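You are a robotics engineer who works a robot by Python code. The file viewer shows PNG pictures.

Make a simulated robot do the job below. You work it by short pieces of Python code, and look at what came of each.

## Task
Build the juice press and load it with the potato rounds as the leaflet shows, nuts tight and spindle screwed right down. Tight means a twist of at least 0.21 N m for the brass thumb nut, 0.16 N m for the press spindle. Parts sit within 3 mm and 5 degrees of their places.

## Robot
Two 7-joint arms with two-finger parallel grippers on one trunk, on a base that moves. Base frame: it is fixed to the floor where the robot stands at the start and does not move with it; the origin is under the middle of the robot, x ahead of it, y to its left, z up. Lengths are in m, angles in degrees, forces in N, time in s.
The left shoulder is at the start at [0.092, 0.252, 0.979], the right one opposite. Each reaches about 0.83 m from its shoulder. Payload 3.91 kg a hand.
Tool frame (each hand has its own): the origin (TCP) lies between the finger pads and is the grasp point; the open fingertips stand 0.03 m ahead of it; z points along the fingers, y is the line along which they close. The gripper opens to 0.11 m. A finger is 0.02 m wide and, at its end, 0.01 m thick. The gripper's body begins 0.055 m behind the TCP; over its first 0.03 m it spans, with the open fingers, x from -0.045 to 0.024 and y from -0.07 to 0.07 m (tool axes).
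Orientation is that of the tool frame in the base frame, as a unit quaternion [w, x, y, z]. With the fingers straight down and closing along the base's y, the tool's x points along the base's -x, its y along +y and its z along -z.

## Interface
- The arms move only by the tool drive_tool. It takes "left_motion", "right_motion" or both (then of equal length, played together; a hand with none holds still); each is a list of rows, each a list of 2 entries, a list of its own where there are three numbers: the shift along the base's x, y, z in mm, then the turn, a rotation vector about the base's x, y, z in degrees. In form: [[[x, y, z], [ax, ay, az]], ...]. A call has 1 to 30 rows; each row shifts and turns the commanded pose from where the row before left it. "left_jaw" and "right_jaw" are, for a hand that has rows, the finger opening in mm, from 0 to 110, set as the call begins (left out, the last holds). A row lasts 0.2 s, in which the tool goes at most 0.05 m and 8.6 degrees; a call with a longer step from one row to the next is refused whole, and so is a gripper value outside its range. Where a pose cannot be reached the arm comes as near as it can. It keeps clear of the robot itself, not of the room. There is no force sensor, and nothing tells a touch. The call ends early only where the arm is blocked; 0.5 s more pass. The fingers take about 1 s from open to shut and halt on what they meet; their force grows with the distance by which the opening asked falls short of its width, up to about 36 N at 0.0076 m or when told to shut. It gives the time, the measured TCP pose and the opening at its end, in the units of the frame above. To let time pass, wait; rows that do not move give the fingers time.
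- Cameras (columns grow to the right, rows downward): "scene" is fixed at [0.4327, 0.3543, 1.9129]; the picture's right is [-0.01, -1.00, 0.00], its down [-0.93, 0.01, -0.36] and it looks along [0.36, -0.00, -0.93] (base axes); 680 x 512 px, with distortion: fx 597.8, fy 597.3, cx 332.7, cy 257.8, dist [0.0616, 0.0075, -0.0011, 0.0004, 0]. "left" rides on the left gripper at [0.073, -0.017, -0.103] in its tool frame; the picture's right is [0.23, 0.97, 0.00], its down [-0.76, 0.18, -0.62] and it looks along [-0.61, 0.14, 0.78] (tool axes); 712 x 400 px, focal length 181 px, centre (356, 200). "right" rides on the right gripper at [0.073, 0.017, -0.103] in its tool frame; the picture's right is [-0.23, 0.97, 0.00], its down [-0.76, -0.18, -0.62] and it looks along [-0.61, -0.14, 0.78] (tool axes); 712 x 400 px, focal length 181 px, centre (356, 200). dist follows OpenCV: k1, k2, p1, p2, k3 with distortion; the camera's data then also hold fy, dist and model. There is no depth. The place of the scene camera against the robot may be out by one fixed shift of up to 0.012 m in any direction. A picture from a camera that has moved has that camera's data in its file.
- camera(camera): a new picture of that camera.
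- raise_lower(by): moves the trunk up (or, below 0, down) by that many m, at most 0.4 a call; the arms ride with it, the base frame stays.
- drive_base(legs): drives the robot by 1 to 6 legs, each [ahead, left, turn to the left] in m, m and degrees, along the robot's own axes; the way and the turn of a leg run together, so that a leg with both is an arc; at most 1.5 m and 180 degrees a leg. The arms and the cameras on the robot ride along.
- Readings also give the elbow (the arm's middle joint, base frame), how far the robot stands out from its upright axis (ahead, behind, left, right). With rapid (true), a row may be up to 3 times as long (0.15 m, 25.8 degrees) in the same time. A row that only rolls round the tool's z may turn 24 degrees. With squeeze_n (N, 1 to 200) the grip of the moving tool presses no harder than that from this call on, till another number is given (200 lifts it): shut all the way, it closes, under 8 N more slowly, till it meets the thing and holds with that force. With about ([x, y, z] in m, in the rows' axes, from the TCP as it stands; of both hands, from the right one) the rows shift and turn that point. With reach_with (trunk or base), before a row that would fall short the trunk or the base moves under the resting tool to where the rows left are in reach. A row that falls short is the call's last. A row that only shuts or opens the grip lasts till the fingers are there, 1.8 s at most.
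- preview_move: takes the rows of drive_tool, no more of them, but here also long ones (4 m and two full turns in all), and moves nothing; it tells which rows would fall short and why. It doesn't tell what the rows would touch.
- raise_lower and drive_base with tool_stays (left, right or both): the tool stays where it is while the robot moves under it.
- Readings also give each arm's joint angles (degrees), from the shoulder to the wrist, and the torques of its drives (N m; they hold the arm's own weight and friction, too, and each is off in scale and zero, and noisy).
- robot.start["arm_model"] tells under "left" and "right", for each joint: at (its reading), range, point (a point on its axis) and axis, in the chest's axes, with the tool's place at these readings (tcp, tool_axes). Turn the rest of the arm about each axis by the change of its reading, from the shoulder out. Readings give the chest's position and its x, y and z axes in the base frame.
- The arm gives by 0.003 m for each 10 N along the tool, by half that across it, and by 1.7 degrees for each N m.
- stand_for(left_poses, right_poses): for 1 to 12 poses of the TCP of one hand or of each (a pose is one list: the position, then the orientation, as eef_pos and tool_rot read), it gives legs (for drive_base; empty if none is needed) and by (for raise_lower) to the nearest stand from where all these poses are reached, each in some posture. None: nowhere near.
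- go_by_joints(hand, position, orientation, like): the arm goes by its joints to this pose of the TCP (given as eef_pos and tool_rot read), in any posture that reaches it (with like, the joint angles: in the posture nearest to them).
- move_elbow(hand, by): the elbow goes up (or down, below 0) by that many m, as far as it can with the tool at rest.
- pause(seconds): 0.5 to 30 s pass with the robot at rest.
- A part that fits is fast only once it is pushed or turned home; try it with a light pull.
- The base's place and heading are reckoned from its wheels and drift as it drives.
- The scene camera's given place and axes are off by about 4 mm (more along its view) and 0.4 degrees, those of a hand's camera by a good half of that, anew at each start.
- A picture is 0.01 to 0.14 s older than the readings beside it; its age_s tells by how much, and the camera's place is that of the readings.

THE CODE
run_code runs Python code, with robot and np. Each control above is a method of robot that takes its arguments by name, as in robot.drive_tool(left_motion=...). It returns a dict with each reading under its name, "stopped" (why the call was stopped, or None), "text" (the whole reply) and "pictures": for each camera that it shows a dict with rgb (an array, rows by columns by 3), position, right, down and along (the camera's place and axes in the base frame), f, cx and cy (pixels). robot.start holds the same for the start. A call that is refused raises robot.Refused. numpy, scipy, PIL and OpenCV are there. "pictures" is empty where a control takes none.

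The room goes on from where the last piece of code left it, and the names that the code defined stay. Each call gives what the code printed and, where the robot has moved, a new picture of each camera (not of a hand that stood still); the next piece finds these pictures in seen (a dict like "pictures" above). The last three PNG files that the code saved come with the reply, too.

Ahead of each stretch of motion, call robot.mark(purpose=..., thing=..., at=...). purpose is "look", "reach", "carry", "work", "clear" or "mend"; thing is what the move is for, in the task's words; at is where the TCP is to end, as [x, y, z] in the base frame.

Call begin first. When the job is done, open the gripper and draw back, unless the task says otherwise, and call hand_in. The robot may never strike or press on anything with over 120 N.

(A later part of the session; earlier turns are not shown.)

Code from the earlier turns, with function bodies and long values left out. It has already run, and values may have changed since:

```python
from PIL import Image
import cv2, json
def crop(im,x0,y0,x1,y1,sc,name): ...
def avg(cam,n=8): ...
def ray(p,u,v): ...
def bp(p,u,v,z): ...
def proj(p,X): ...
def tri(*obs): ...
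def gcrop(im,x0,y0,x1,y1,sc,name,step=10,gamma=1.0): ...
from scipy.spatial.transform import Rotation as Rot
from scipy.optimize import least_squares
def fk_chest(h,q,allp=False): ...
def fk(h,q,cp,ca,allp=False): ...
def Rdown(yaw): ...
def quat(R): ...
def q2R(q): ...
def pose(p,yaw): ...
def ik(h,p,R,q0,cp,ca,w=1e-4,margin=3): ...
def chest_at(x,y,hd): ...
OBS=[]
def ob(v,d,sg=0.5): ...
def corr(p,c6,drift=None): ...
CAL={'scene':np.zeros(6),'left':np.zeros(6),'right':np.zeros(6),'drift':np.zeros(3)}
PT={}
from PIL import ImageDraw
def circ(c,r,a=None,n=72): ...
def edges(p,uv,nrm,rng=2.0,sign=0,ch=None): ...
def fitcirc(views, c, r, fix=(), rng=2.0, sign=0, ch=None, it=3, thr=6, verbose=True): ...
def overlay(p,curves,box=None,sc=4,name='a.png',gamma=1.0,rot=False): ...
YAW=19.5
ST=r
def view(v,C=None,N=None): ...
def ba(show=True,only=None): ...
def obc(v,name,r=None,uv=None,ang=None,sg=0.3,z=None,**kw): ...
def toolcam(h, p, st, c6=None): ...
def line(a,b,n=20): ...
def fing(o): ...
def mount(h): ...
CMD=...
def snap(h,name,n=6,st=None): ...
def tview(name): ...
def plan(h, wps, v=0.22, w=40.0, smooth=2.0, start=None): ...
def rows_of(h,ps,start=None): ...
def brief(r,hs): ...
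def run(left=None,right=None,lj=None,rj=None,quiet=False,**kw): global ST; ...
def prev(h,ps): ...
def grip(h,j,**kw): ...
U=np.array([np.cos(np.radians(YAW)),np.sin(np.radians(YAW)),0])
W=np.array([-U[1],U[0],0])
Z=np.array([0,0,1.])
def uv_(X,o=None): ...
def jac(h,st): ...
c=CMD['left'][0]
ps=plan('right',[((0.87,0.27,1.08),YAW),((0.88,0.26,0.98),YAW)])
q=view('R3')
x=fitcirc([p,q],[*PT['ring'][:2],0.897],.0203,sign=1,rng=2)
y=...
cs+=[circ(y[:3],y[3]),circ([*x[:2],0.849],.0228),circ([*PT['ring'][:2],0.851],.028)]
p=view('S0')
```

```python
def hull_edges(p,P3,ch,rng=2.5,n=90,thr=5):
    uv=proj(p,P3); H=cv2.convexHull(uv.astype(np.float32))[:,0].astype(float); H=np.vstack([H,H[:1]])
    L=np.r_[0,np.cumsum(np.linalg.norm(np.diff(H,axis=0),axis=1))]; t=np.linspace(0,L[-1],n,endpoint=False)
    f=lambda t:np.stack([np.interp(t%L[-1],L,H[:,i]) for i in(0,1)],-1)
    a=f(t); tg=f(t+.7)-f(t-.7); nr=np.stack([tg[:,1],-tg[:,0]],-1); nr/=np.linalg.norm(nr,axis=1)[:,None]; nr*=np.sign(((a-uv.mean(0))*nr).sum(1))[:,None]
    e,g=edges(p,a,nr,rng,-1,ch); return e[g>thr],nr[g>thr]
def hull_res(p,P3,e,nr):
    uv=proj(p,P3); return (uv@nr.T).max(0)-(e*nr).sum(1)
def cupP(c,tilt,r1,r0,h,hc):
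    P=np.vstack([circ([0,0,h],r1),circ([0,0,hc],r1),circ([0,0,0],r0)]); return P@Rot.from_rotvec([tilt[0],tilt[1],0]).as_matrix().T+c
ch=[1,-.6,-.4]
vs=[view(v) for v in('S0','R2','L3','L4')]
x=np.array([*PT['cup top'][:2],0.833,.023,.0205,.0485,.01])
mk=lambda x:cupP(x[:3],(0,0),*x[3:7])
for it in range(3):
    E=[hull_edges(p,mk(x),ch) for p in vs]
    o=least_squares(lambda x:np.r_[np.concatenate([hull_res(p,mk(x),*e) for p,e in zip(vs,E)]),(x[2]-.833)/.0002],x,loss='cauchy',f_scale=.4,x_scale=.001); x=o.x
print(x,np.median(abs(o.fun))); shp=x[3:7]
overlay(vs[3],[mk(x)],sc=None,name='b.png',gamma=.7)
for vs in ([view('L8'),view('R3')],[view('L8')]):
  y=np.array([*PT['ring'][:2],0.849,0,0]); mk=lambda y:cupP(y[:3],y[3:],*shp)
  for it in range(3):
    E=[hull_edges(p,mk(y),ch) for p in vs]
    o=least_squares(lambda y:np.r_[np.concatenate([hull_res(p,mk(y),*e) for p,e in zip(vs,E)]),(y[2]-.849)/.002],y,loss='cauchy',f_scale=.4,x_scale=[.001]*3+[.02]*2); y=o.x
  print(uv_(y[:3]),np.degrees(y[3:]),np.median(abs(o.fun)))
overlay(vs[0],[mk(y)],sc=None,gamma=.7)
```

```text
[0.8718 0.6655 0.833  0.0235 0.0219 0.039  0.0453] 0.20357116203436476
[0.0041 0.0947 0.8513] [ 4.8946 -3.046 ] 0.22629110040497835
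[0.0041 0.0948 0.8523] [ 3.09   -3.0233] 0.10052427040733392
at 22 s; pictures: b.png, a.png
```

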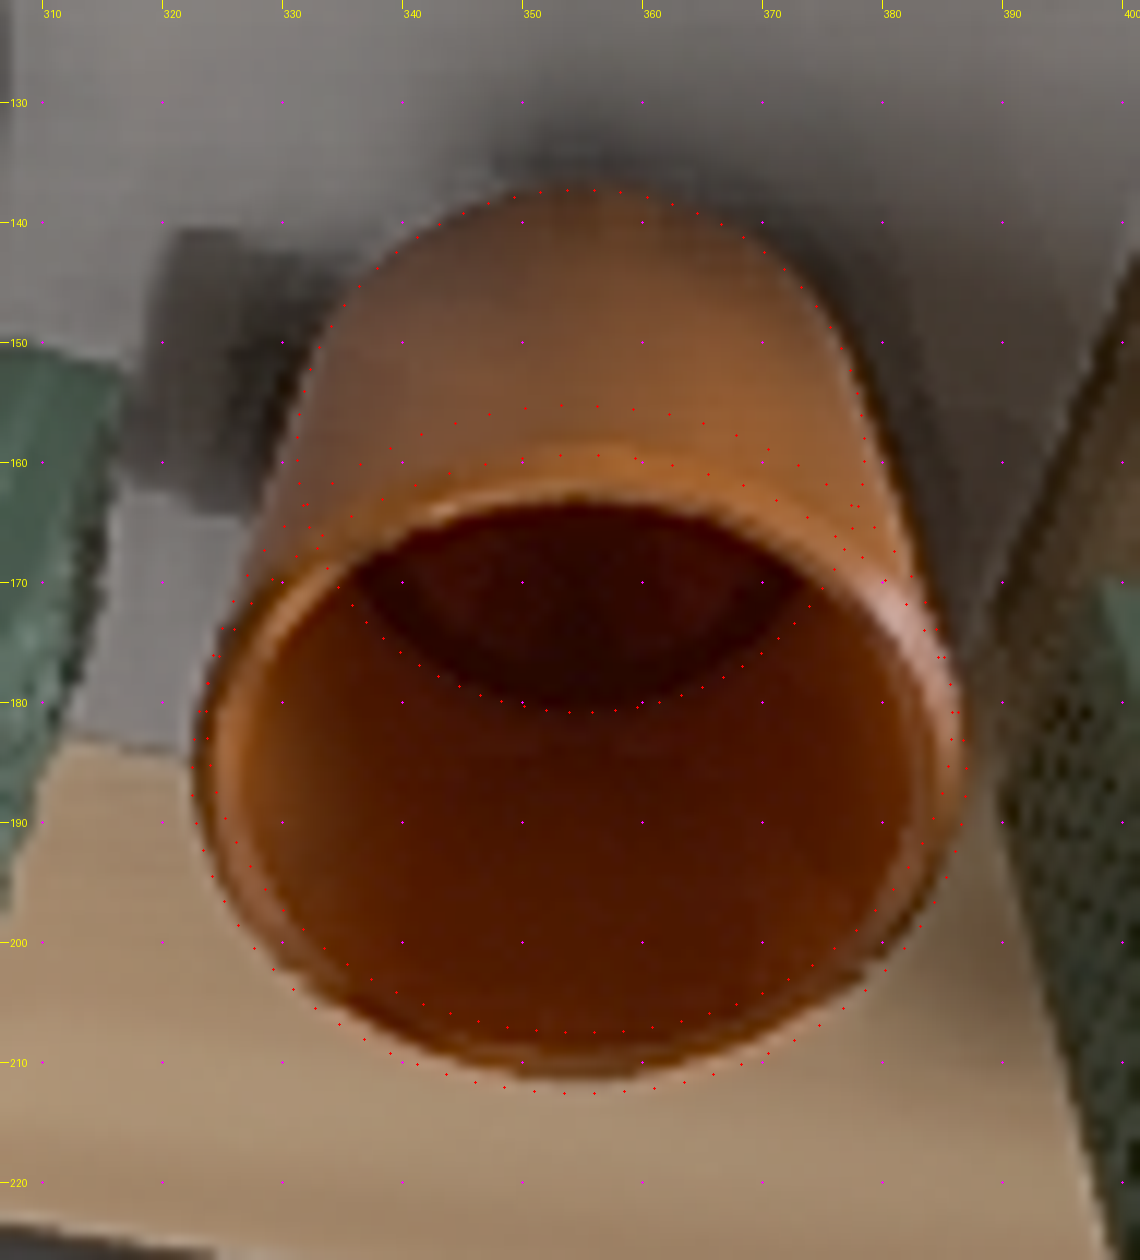

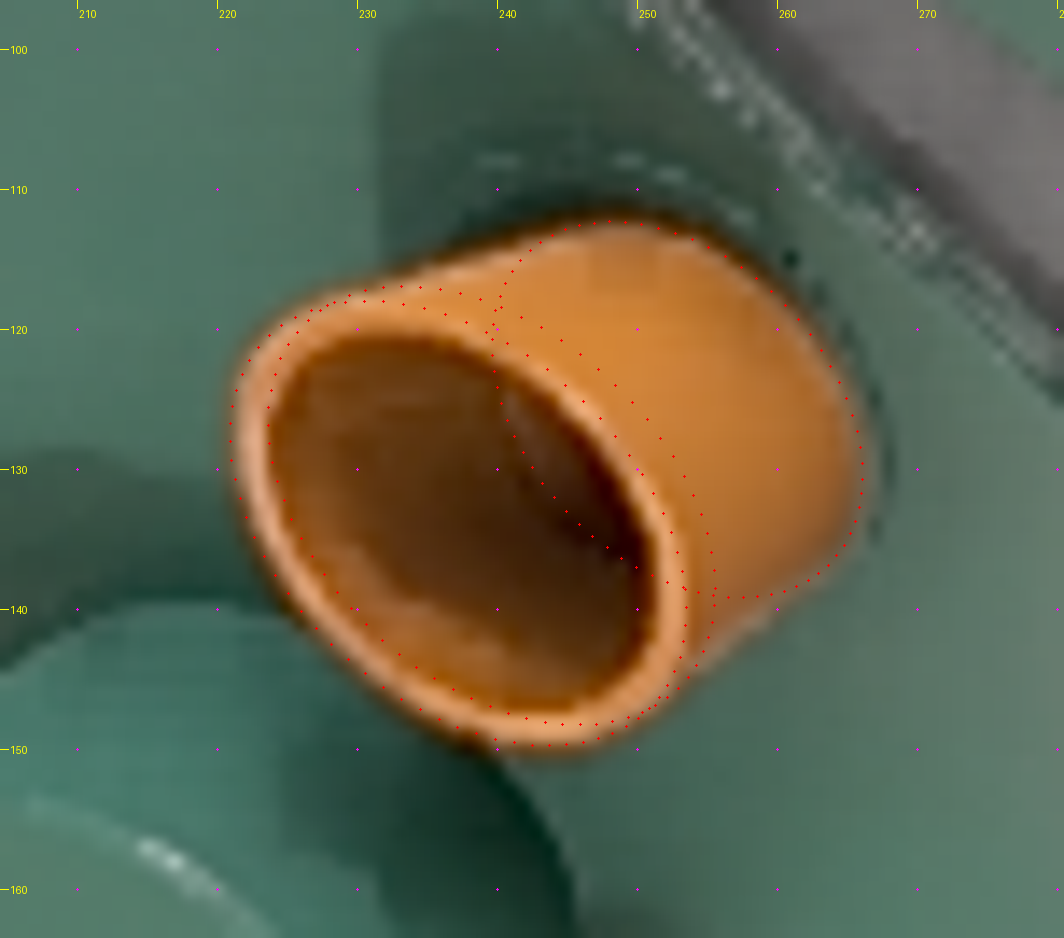

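```python
P0=PT['ped top']*[1,1,0]
def xyz(u,v,z): return P0+u*U+v*W+z*Z
OBS[:]=[o for o in OBS if o[1]!='cup top']
g=xyz(0,0.0935,0.894)
robot.mark(purpose='mend',thing='cup',at=list(map(float,g)))
ps=plan('left',[(xyz(0.005,0.11,0.965),YAW-90),(xyz(0,0.0935,0.935),None,.15),(g,None,0.1)])
run(left=ps,lj=66)
p=snap('left','L9')
y=np.array([*xyz(.004,.0947,.851),0.05,-0.05]); mk=lambda y:cupP(y[:3],y[3:],*shp)
overlay(p,[mk(y),circ(xyz(0,.093,.851),.028),circ(xyz(0,.093,.851),.0245)],sc=None,gamma=.7)
```

```text
t 24.2 stopped None
  left [0.7214, 0.5192, 0.8946] open 0.0663 q [109.5, 28.3, -102.5, 112.8, 81.8, -78.1, -4.1] tau [17.9, -0.22, 9.13, 0.5, -0.08, 0.08, 0.07]
L9 TCP [0.7209 0.5196 0.8949] cam-cmd [-0.2  0.6  1.2] eef-cmd [ 0.9 -0.3  0.6] rot-cmd [-0.17 -0.02  0.17] open 0.0663
at 24 s; pictures: scene, left, a.png
```

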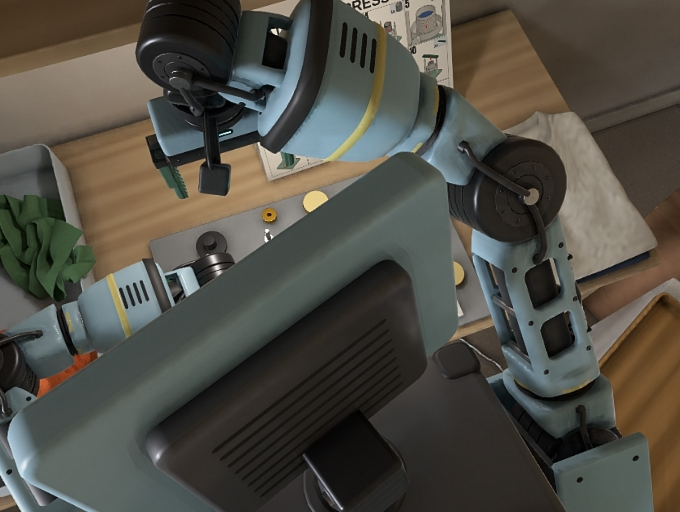

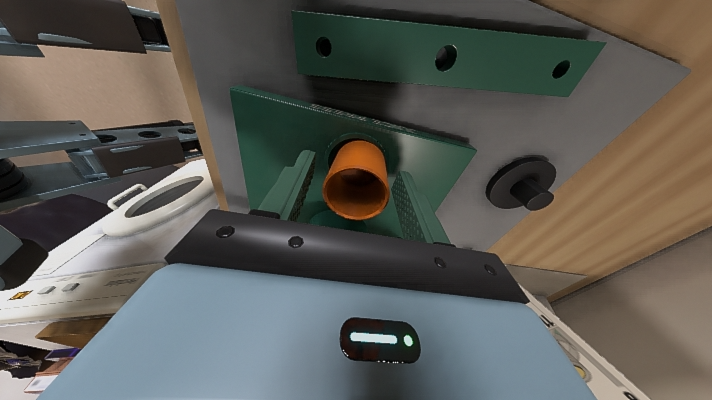

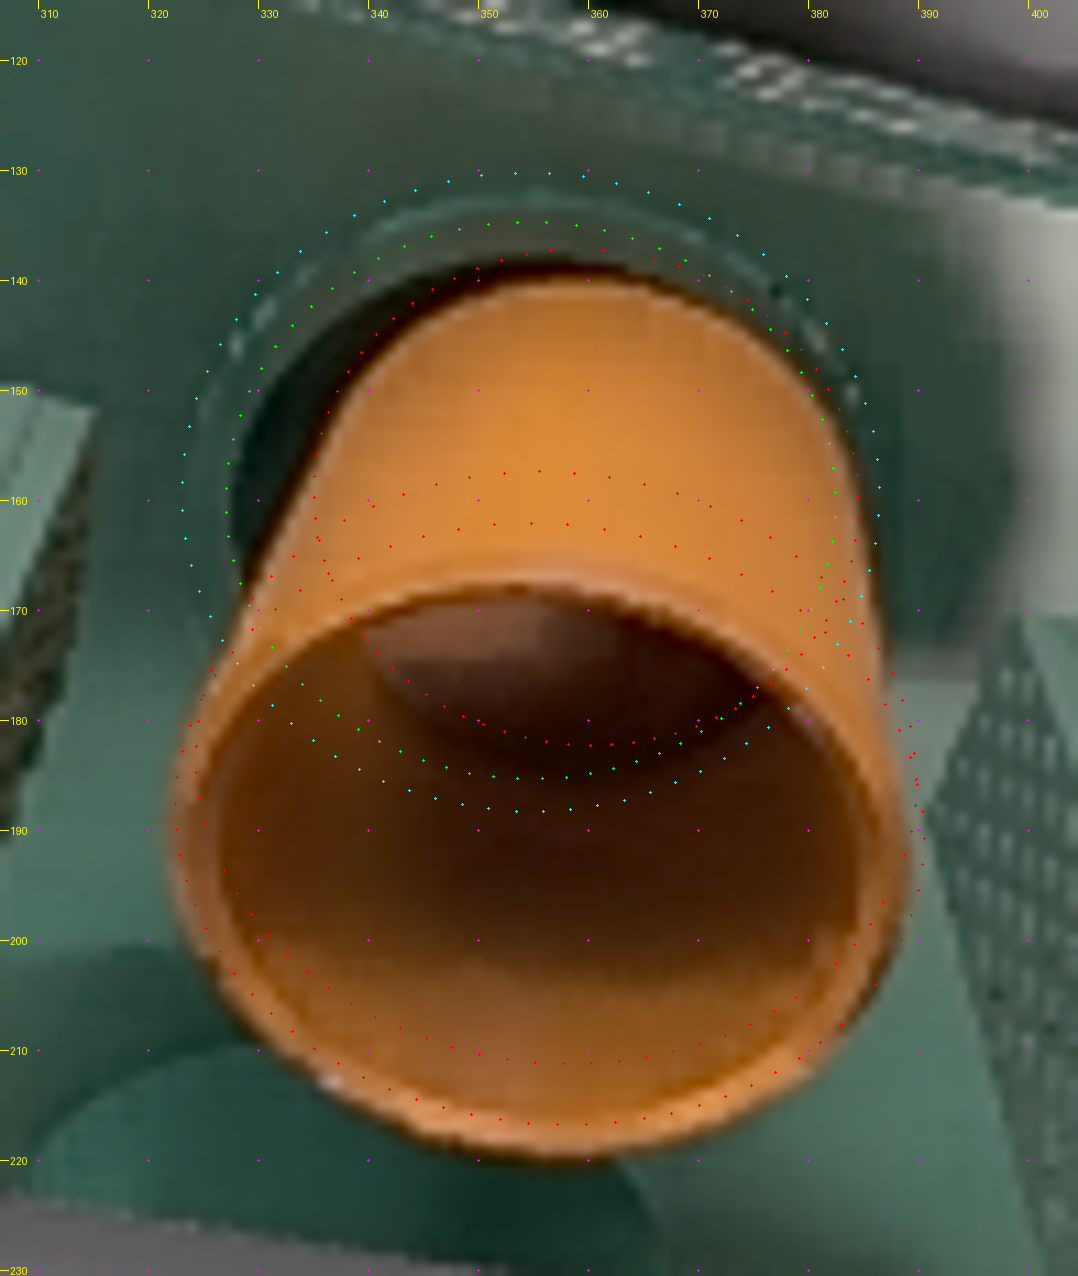

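```python
cs=[obc('L9','hole1',sign=1,uv=(323.5,47)),obc('L9','holeM',sign=1,uv=(446,58)),obc('L9','hole2',sign=1,uv=(561,69)),obc('L9','knob top',thr=3,uv=(539.5,201))]
overlay(view('L9'),cs+[np.array([PT[k] for k in PT if k.startswith('p') or k.startswith('mat')])],box=[220,0,620,230],sc=5)
ba(only=['ring','plate NL','plate FL','plate NR','plate FR','ped top','holeM','mat NL','knob top','postN sh','postF sh','postN top','postF top'])
```

```text
L9 hole1 [0.6618 0.5742 0.8489 0.0048] n 72 med res 0.1
L9 holeM [0.7302 0.612  0.8492 0.0067] n 72 med res 0.1
L9 hole2 [0.7992 0.6498 0.849  0.0048] n 72 med res 0.1
L9 knob top [0.8827 0.5857 0.8668 0.0109] n 68 med res 0.1
holeM [0.7294 0.6121 0.8494] [0.5 0.6 1.6]
knob top [0.8796 0.5858 0.8675] [0.7 0.6 1.7]
mat NL [0.5562 0.592  0.8332] [0.8 0.9 1.9]
ped top [0.7517 0.4308 0.9031] [0.8 0.6 1.7]
plate FL [0.8019 0.5853 0.848 ] [0.7 0.8 2. ]
plate FR [0.8652 0.4086 0.8469] [1.3 1.1 3. ]
plate NL [0.6158 0.5189 0.8482] [0.6 0.7 1.8]
plate NR [0.6789 0.3425 0.8475] [0.9 0.9 2.1]
postF sh [0.8249 0.457  1.0039] [1.  0.8 1.7]
postF top [0.8254 0.4575 1.0345] [0.9 0.8 1.7]
postN sh [0.6788 0.4052 1.0041] [0.8 0.7 1.5]
postN top [0.6781 0.4052 1.0351] [0.8 0.7 1.5]
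ring [0.7201 0.5183 0.8498] [0.7 0.7 2. ]
scene [ 0.5  4.   0.6 -2.4 -1.1 -5.6]
left [-2.3  2.5 -1.6  0.   0.3  0.8]
right [-3.8 -2.6 -0.4 -0.2 -0.4 -0.4]
drift [ 6.8 -0.4  4.8]
L7 [-0.4 -0.  -0.  -0.   0.4 -0.1]
L8 [-0.3  0.2 -0.7 -0.1  0.3  0.1]
R3 [-0.5  0.1  0.3  0.1  0.1  0.1]
L9 [ 0.4 -0.7  0.1 -0.  -0.5  0.3]
rms 0.4275162648510874
big ('L2', 'ped top', 171, 87.5, 0.5) [1.0935 2.2205]
at 24 s; pictures: a.png
```

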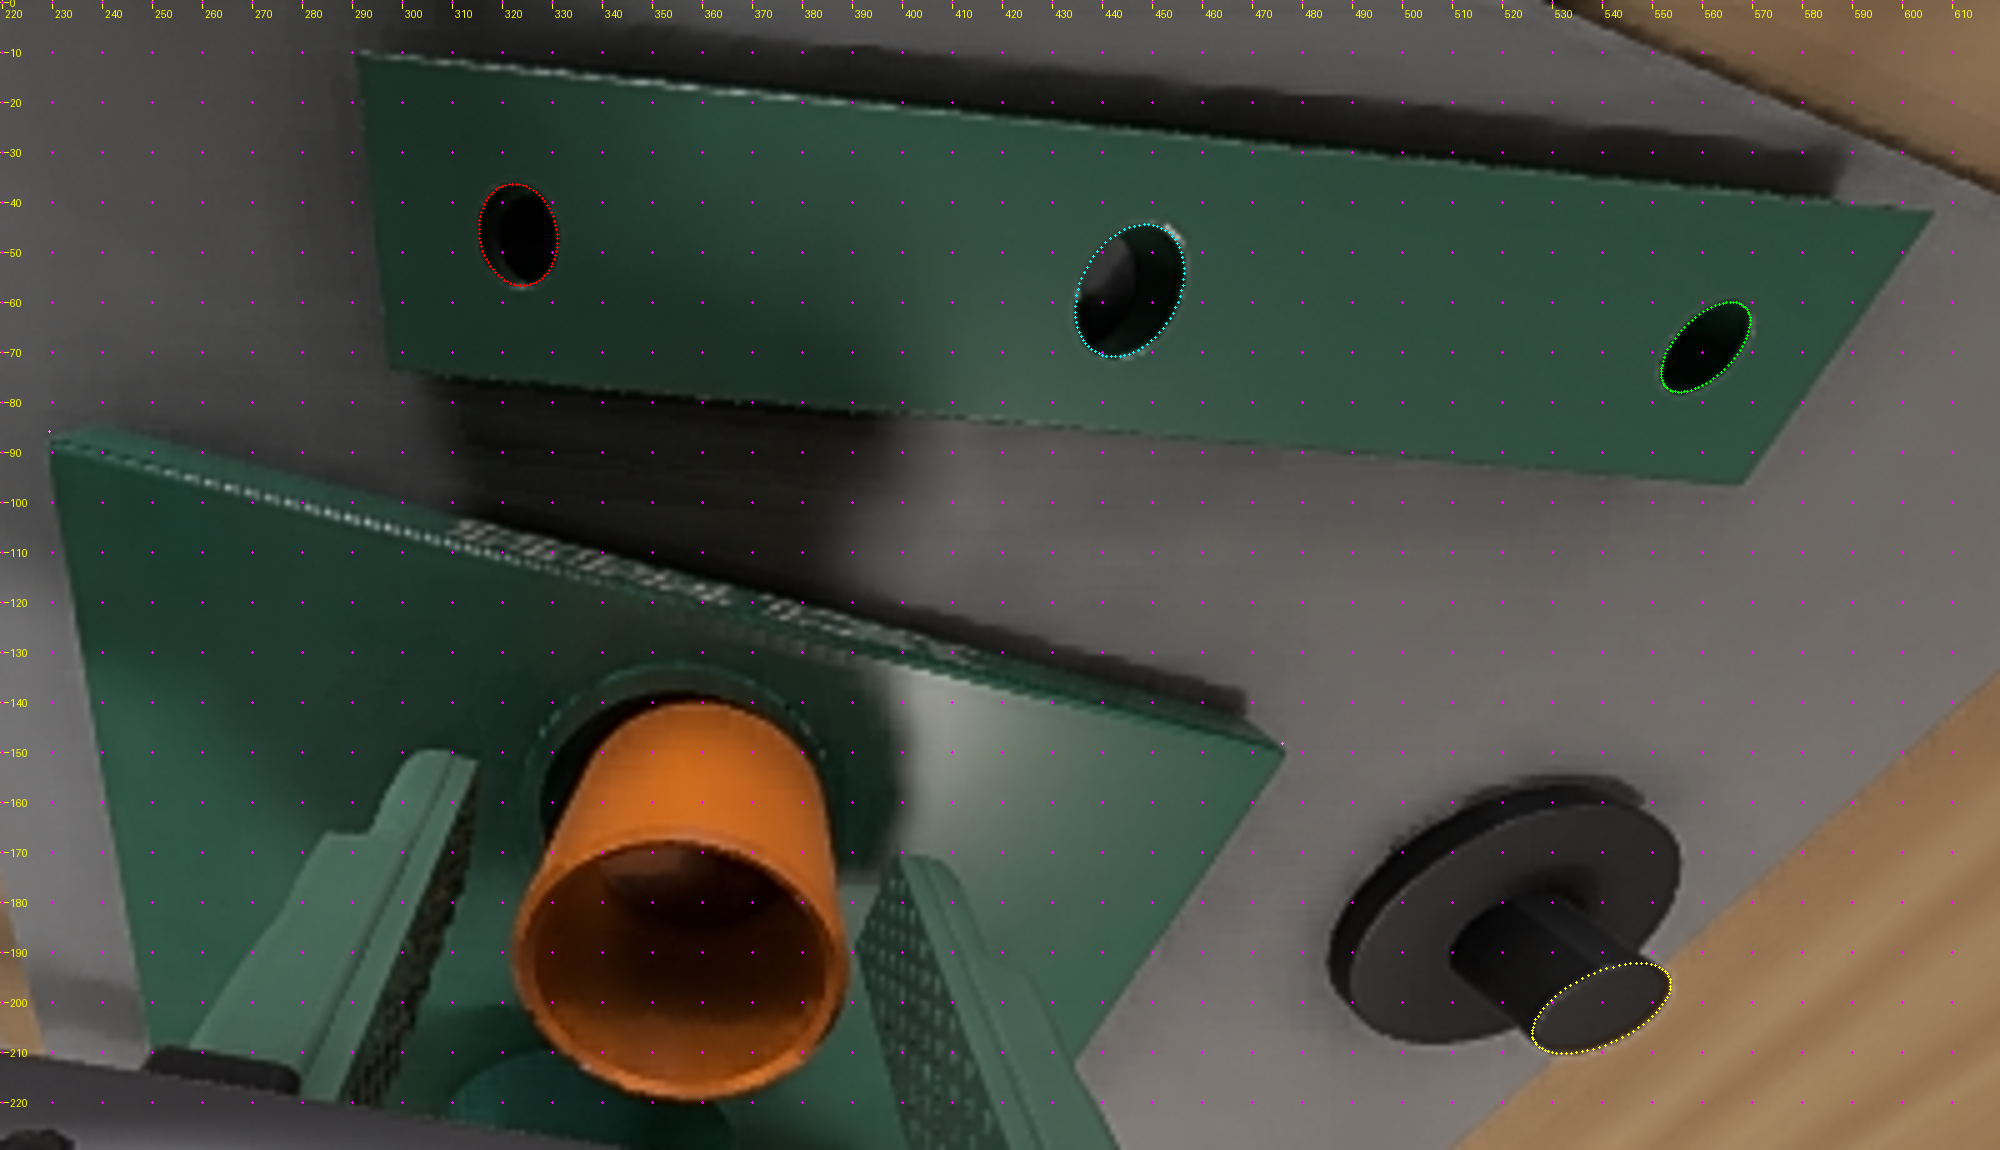

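```python
grip('left',0,squeeze_n=8)
p=snap('left','L10')
gcrop(p['rgb'],305,115,405,230,10,'a.png',gamma=.7)
y=np.array([*xyz(.0,.093,.849),0.0,0.0]); mk=lambda y:cupP(y[:3],y[3:],*shp)
for it in range(3):
    E=hull_edges(p,mk(y),ch)
    o=least_squares(lambda y:np.r_[hull_res(p,mk(y),*E),(y[2]-.849)/.001],y,loss='cauchy',f_scale=.4,x_scale=[.001]*3+[.02]*2); y=o.x
print(uv_(y[:3]),np.degrees(y[3:]),np.median(abs(o.fun)))
```

```text
t 26.0 stopped None
  left [0.7213, 0.5192, 0.8943] open 0.0464 q [109.5, 28.3, -102.6, 112.8, 81.8, -78.0, -4.1] tau [18.33, -0.46, 9.44, 0.59, -0.04, 0.01, 0.04]
L10 TCP [0.7208 0.5196 0.8947] cam-cmd [-0.2  0.5  1. ] eef-cmd [ 0.8 -0.3  0.3] rot-cmd [-0.17 -0.02  0.17] open 0.0464
[0.0011 0.0934 0.8506] [2.6979 0.8219] 0.18875705810162913
at 26 s; pictures: scene, left, a.png
```

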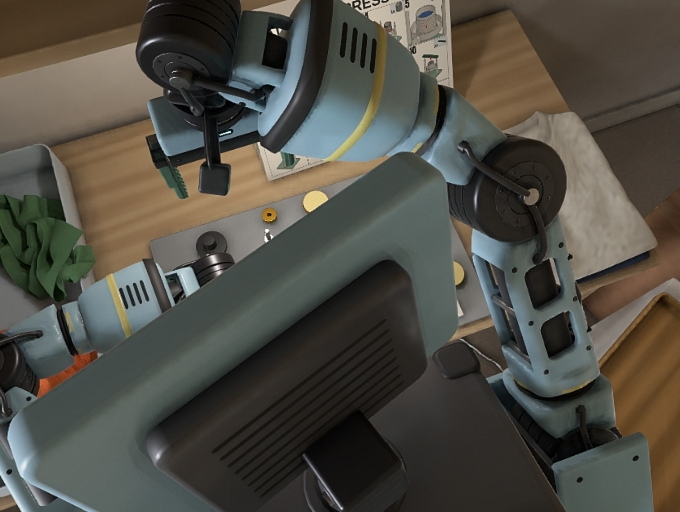

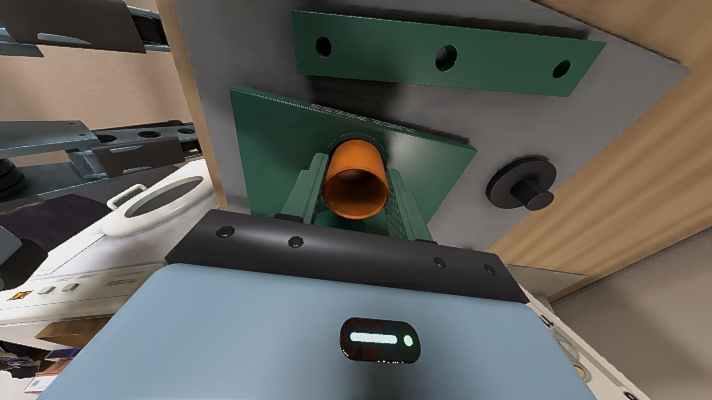

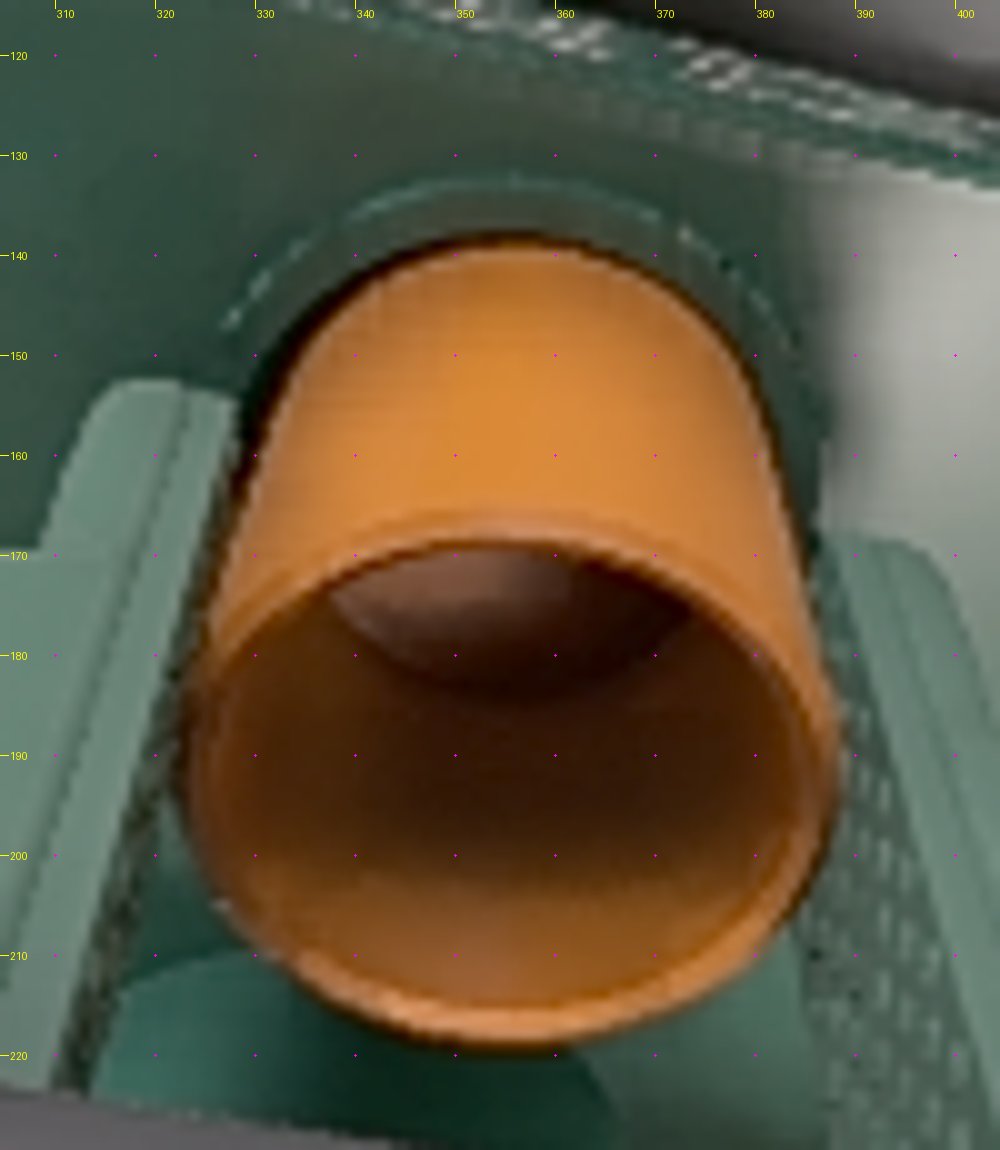

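```python
c=CMD['left'][0]; R=CMD['left'][1]
run(left=[(c-0.0005*U-0.0006*W,R),(c-0.001*U-0.0012*W-0.001*Z,R)],quiet=True)
grip('left',60)
p=snap('left','L11')
gcrop(p['rgb'],305,115,405,230,10,'a.png',gamma=.7)
y=np.array([*xyz(.0,.093,.849),0.0,0.0])
for it in range(3):
    E=hull_edges(p,mk(y),ch)
    o=least_squares(lambda y:np.r_[hull_res(p,mk(y),*E),(y[2]-.849)/.001],y,loss='cauchy',f_scale=.4,x_scale=[.001]*3+[.02]*2); y=o.x
print(uv_(y[:3]),np.degrees(y[3:]),np.median(abs(o.fun)))
```

```text
t 27.2 stopped None
  left [0.719, 0.5168, 0.8928] open 0.0603 q [109.4, 28.2, -102.6, 113.0, 81.6, -78.0, -3.8] tau [19.13, -0.21, 9.51, 0.95, 0.03, -0.02, 0.03]
L11 TCP [0.7194 0.5174 0.893 ] cam-cmd [-0.3  0.1  0.3] eef-cmd [-1.  -1.2 -0.2] rot-cmd [-0.16 -0.02  0.11] open 0.0603
[-0.0008  0.092   0.8491] [0.4728 0.3595] 0.16002078986048218
at 27 s; pictures: scene, left, a.png
```

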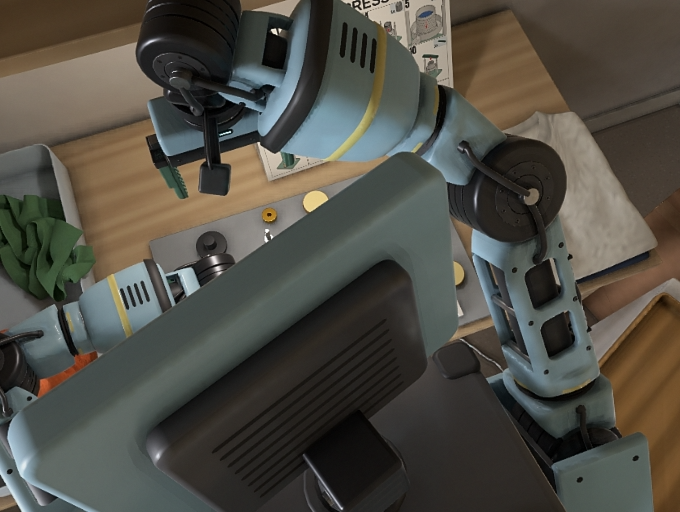

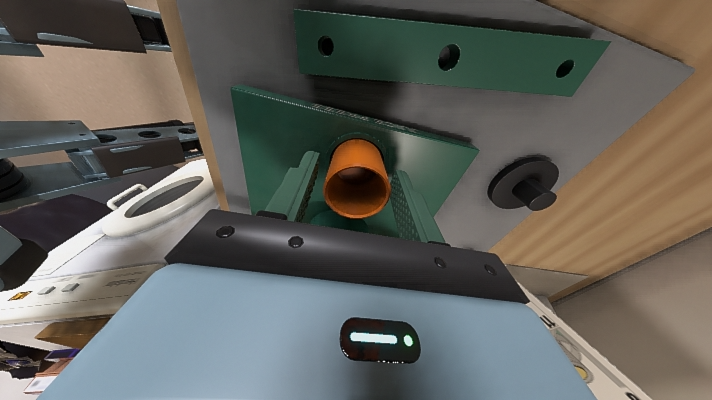

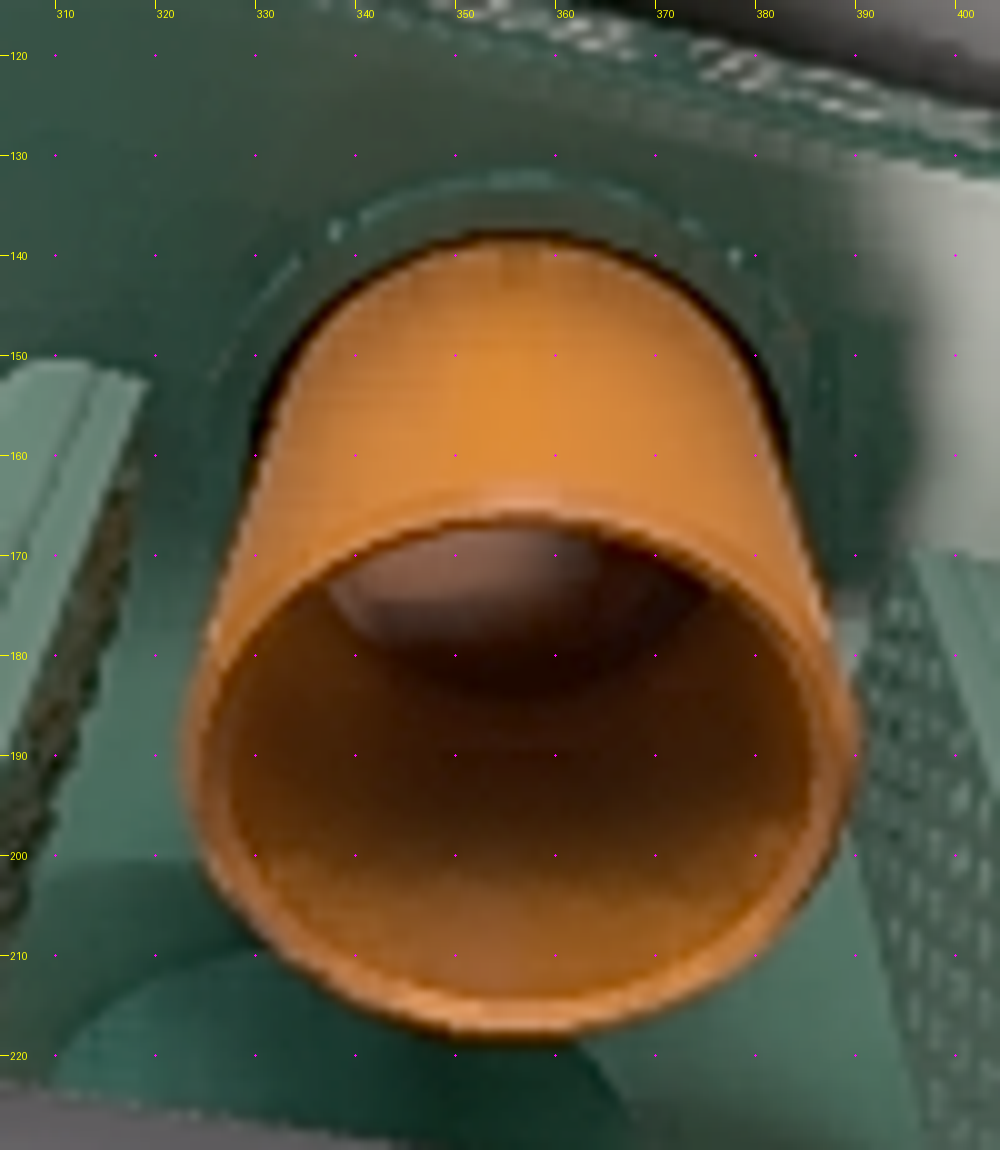

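```python
def camat(h,T,R):
    mp,mR=mount(h); p={'f':180.7,'cx':356.,'cy':200.,'position':np.array(T)+R@mp}; p['right'],p['down'],p['along']=(R@mR).T; return corr(p,CAL[h])
for uvz,yw in (((0.05,0.22,1.06),0),((0.05,0.22,1.06),15),((0.03,0.22,1.08),0),((0.06,0.21,1.08),-10),((0.08,0.20,1.08),-10),((0.06,0.2,1.1),0)):
    p=camat('left',xyz(*uvz),Rdown(yw)); print(uvz,yw,proj(p,[xyz(0,0,.91),xyz(0,0,.98),xyz(-.0775,0,1.035),xyz(.0775,0,1.035),xyz(0,0,1.05)]).round().tolist())
```

```text
(0.05, 0.22, 1.06) 0 [[177.0, 105.0], [121.0, 120.0], [-162.0, -27.0], [136.0, 219.0], [11.0, 150.0]]
(0.05, 0.22, 1.06) 15 [[157.0, 45.0], [78.0, 40.0], [-426.0, -376.0], [73.0, 166.0], [-107.0, 30.0]]
(0.03, 0.22, 1.08) 0 [[198.0, 117.0], [155.0, 134.0], [-26.0, 37.0], [168.0, 219.0], [80.0, 164.0]]
(0.06, 0.21, 1.08) -10 [[204.0, 122.0], [163.0, 140.0], [-21.0, 57.0], [185.0, 222.0], [93.0, 171.0]]
(0.08, 0.2, 1.08) -10 [[198.0, 105.0], [153.0, 120.0], [-65.0, 7.0], [177.0, 207.0], [71.0, 146.0]]
(0.06, 0.2, 1.1) 0 [[208.0, 89.0], [166.0, 98.0], [-13.0, -35.0], [179.0, 186.0], [93.0, 115.0]]
at 27 s; pictures: none, as the robot has not moved
```

```python
x=fitcirc([view('S0'),view('R3'),view('L2')],[0.897,0.211,0.861],.0525,rng=2,thr=3); trayC=x
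g=x[:3]+0.051*W
robot.mark(purpose='reach',thing='juice tray',at=[float(g[0]),float(g[1]),0.878])
c=CMD['left'][0]
pl=plan('left',[(c+[0,0,0.055],None,0.15),(xyz(0.05,0.21,1.08),-3)])
pr=plan('right',[((g[0]-0.01,g[1]+0.01,1.08),YAW),((g[0],g[1],0.96),YAW)])
run(left=pl,right=pr,lj=50,rj=40)
p=snap('right','R4'); q=snap('left','L12')
overlay(p,[circ(x[:3],x[3])],box=[100,0,420,230],sc=6,gamma=.8)
```

```text
[0.9011 0.2089 0.8604 0.0534] n 186 med res 0.28
t 30.7 stopped None
  left [0.7286, 0.6464, 1.0803] open 0.0514 q [129.4, 45.0, -93.7, 108.9, 103.5, -93.7, 41.6] tau [18.19, -1.36, 9.48, -2.42, -0.01, 0.05, 0.06]
  right [0.8832, 0.2579, 0.9604] open 0.0403 q [121.9, 44.6, -105.4, 107.8, -87.0, 79.4, -118.0] tau [19.51, -0.02, 8.03, -2.62, -0.06, 0.01, 0.01]
R4 TCP [0.883  0.2582 0.9601] cam-cmd [-1.2  1.5 -0.2] eef-cmd [-0.8  0.9  0.4] rot-cmd [-0.14 -0.28 -0.03] open 0.0403
L12 TCP [0.7289 0.6462 1.0803] cam-cmd [0.4 0.  0.3] eef-cmd [-0.2  0.4  0.3] rot-cmd [-0.11 -0.07  0.02] open 0.0514
at 31 s; pictures: scene, right, left, a.png
```

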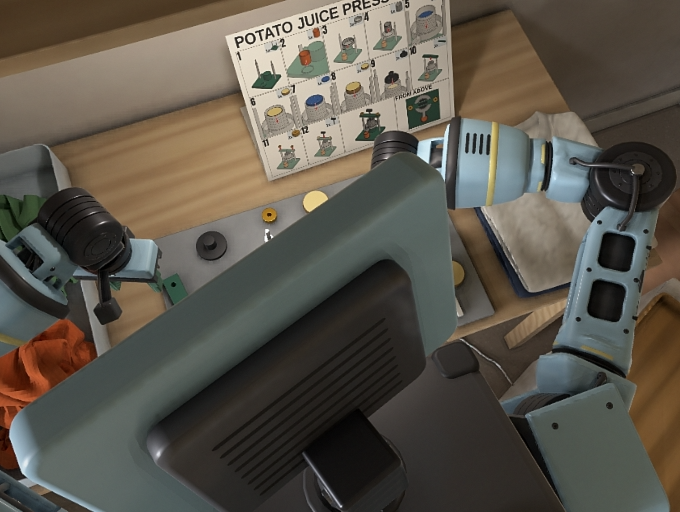

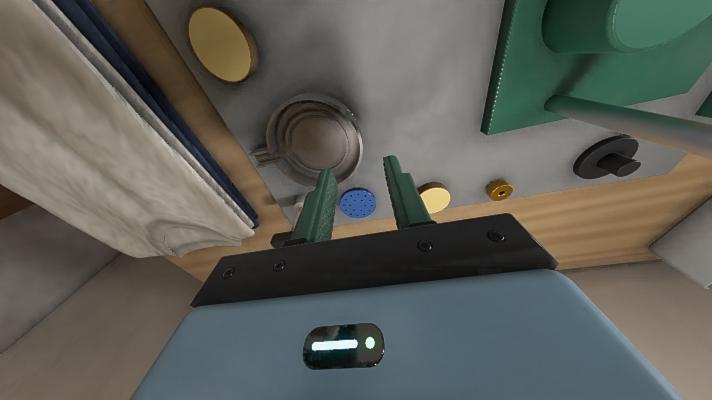

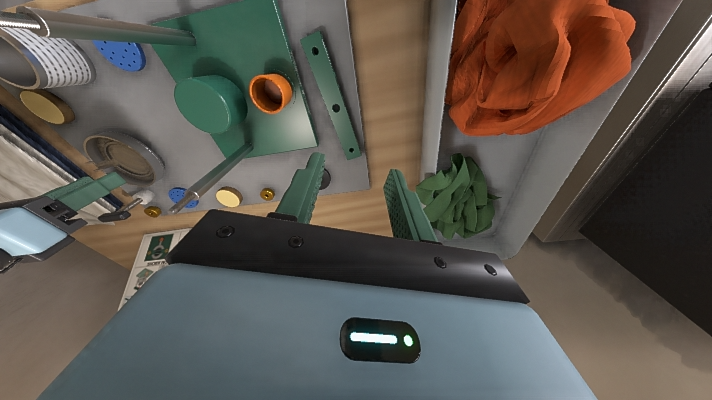

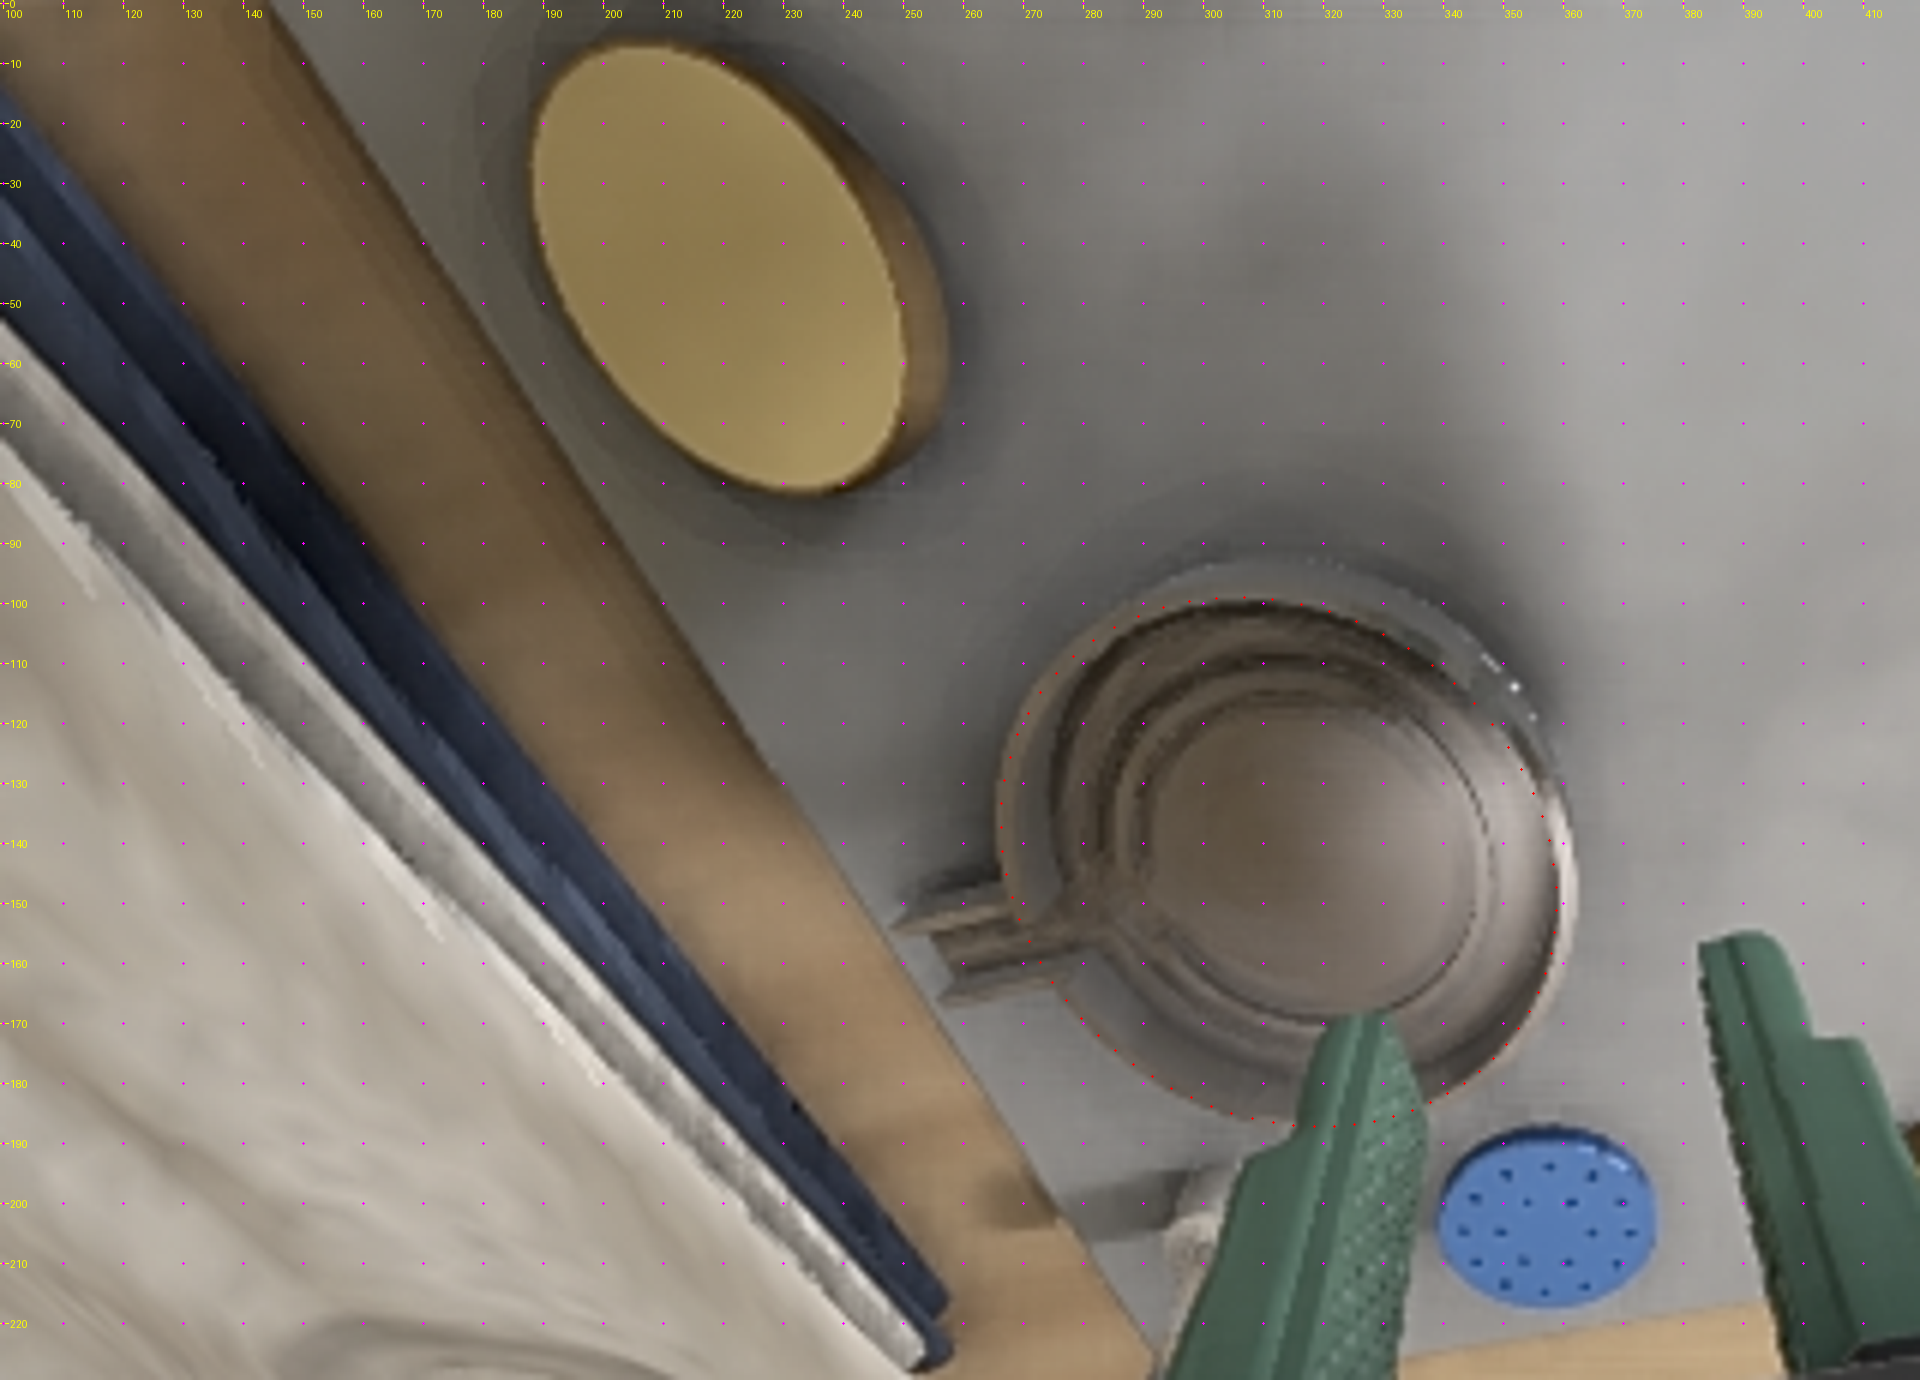

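```python
cs=[obc('R4','potato',sign=-1),obc('R4','knob top',thr=3),obc('R4','nut1',r=.0042,sign=1)]
ob('R4',{'plate FR':(489.3,134.3,1.0)}); OBS.pop()
cs2=[obc('L12',n,sign=1) for n in('hole1','holeM','hole2')]+[obc('L12',n,sign=-1) for n in('pot1','potato')]+[obc('L12','nut1',r=.0042,sign=1)]
for n in('hole1','holeM','hole2'): obc('L11',n,sign=1)
obc('L11','knob top',thr=3)
ba(only=['ped top','potato','pot1','nut1','disc1','disc2','basket'])
def ortho(p,c,z,half,name=None,res=None,gamma=1.0,marks=(),yaw=YAW,size=900):
    a=np.radians(yaw);Uu=np.array([np.cos(a),np.sin(a),0]);Ww=np.array([-Uu[1],Uu[0],0])
    t=np.linspace(half,-half,size); A,B=np.meshgrid(t,t,indexing='ij') # up = +u, left = +v
    X=np.array([c[0],c[1],z])+A[...,None]*Uu+B[...,None]*Ww; uv=proj(p,X.reshape(-1,3)).reshape(size,size,2).astype(np.float32)
    im=cv2.remap(p['rgb'],uv[...,0],uv[...,1],cv2.INTER_CUBIC); im=(255*(im/255.)**gamma).astype(np.uint8)
    I=Image.fromarray(im);D=ImageDraw.Draw(I);k=(size-1)/(2*half); st=0.01 if half>0.025 else 0.005
    for a_ in np.arange(-int(half/st),int(half/st)+1)*st:
        D.text(((half-a_)*k-6,2),'%d'%round(a_*1000),fill=(255,255,0));D.text((2,(half-a_)*k-5),'%d'%round(a_*1000),fill=(255,255,0))
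        for b_ in np.arange(-int(half/st),int(half/st)+1)*st:
            x,y=(half-b_)*k,(half-a_)*k; D.ellipse([x-1,y-1,x+1,y+1],fill=(255,0,255))
    cols=[(255,0,0),(0,255,255),(0,255,0),(255,255,0)]
    for i,m in enumerate(marks):
        for P in np.atleast_2d(m):
            o=np.array(p['position']); P=o+(P-o)*(z-o[2])/(P[2]-o[2])
            d=P-np.array([c[0],c[1],z]); x,y=(half-d@Ww)*k,(half-d@Uu)*k; D.ellipse([x-1,y-1,x+1,y+1],fill=cols[i%4])
    if name: I.save(name)
    return I
def side(ims,name):
    Image.fromarray(np.hstack([np.array(i) for i in ims])).save(name)
side([ortho(view(v),trayC,0.860,0.095,size=800,gamma=.8) for v in('S0','R4')],'a.png')
side([ortho(view(v),trayC,0.860,0.095,size=800,gamma=.8) for v in('L12','L2')],'b.png')
```

```text
R4 potato [0.8171 0.1258 0.8482 0.0254] n 72 med res 0.11
R4 knob top [0.8794 0.5871 0.8675 0.0108] n 69 med res 0.11
R4 nut1 [0.941  0.4768 0.8501 0.0036] n 72 med res 0.09
L12 hole1 [0.6617 0.5743 0.8492 0.0047] n 72 med res 0.1
L12 holeM [0.7298 0.6117 0.8494 0.0065] n 72 med res 0.09
L12 hole2 [0.7978 0.649  0.8493 0.0044] n 72 med res 0.1
L12 pot1 [0.9699 0.3816 0.8478 0.0254] n 72 med res 0.1
L12 potato [0.8186 0.1253 0.8482 0.0254] n 72 med res 0.11
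L12 nut1 [0.9415 0.4739 0.8501 0.0033] n 72 med res 0.1
L11 hole1 [0.6611 0.5734 0.8492 0.0048] n 71 med res 0.12
L11 holeM [0.7291 0.6107 0.8494 0.0066] n 72 med res 0.11
L11 hole2 [0.7974 0.648  0.8493 0.0048] n 72 med res 0.09
L11 knob top [0.8789 0.5845 0.8675 0.0107] n 68 med res 0.1
basket [0.7334 0.2006 0.8989] [1.3 1.5 4.2]
disc1 [0.9935 0.2707 0.8403] [1.7 1.4 2.8]
disc2 [0.706  0.2911 0.8413] [1.  1.1 2.9]
nut1 [0.94   0.475  0.8512] [0.7 0.6 1.4]
ped top [0.7514 0.4306 0.9035] [0.7 0.5 1.6]
pot1 [0.9681 0.3828 0.8485] [0.9 0.9 1.7]
potato [0.817  0.1271 0.849 ] [1.  1.1 1.8]
scene [ 0.4  4.   0.8 -2.  -1.  -5.4]
left [-2.1  2.2 -1.5  0.   0.2  0.3]
right [-3.5 -3.  -0.5  0.1 -0.5 -0.2]
drift [ 7.  -0.4  5.4]
L9 [ 0.  -1.   0.1 -0.3 -0.2  0.6]
L11 [ 0.3  0.6  0.1  0.4 -0.2 -0.4]
R4 [-0.  -0.   0.3  0.1 -0.1  0.4]
L12 [ 0.3  0.5  0.6  0.1 -0.1  0. ]
rms 0.42274958050485917
big ('L2', 'ped top', 171, 87.5, 0.5) [1.1499 2.2325]
at 31 s; pictures: a.png, b.png
```

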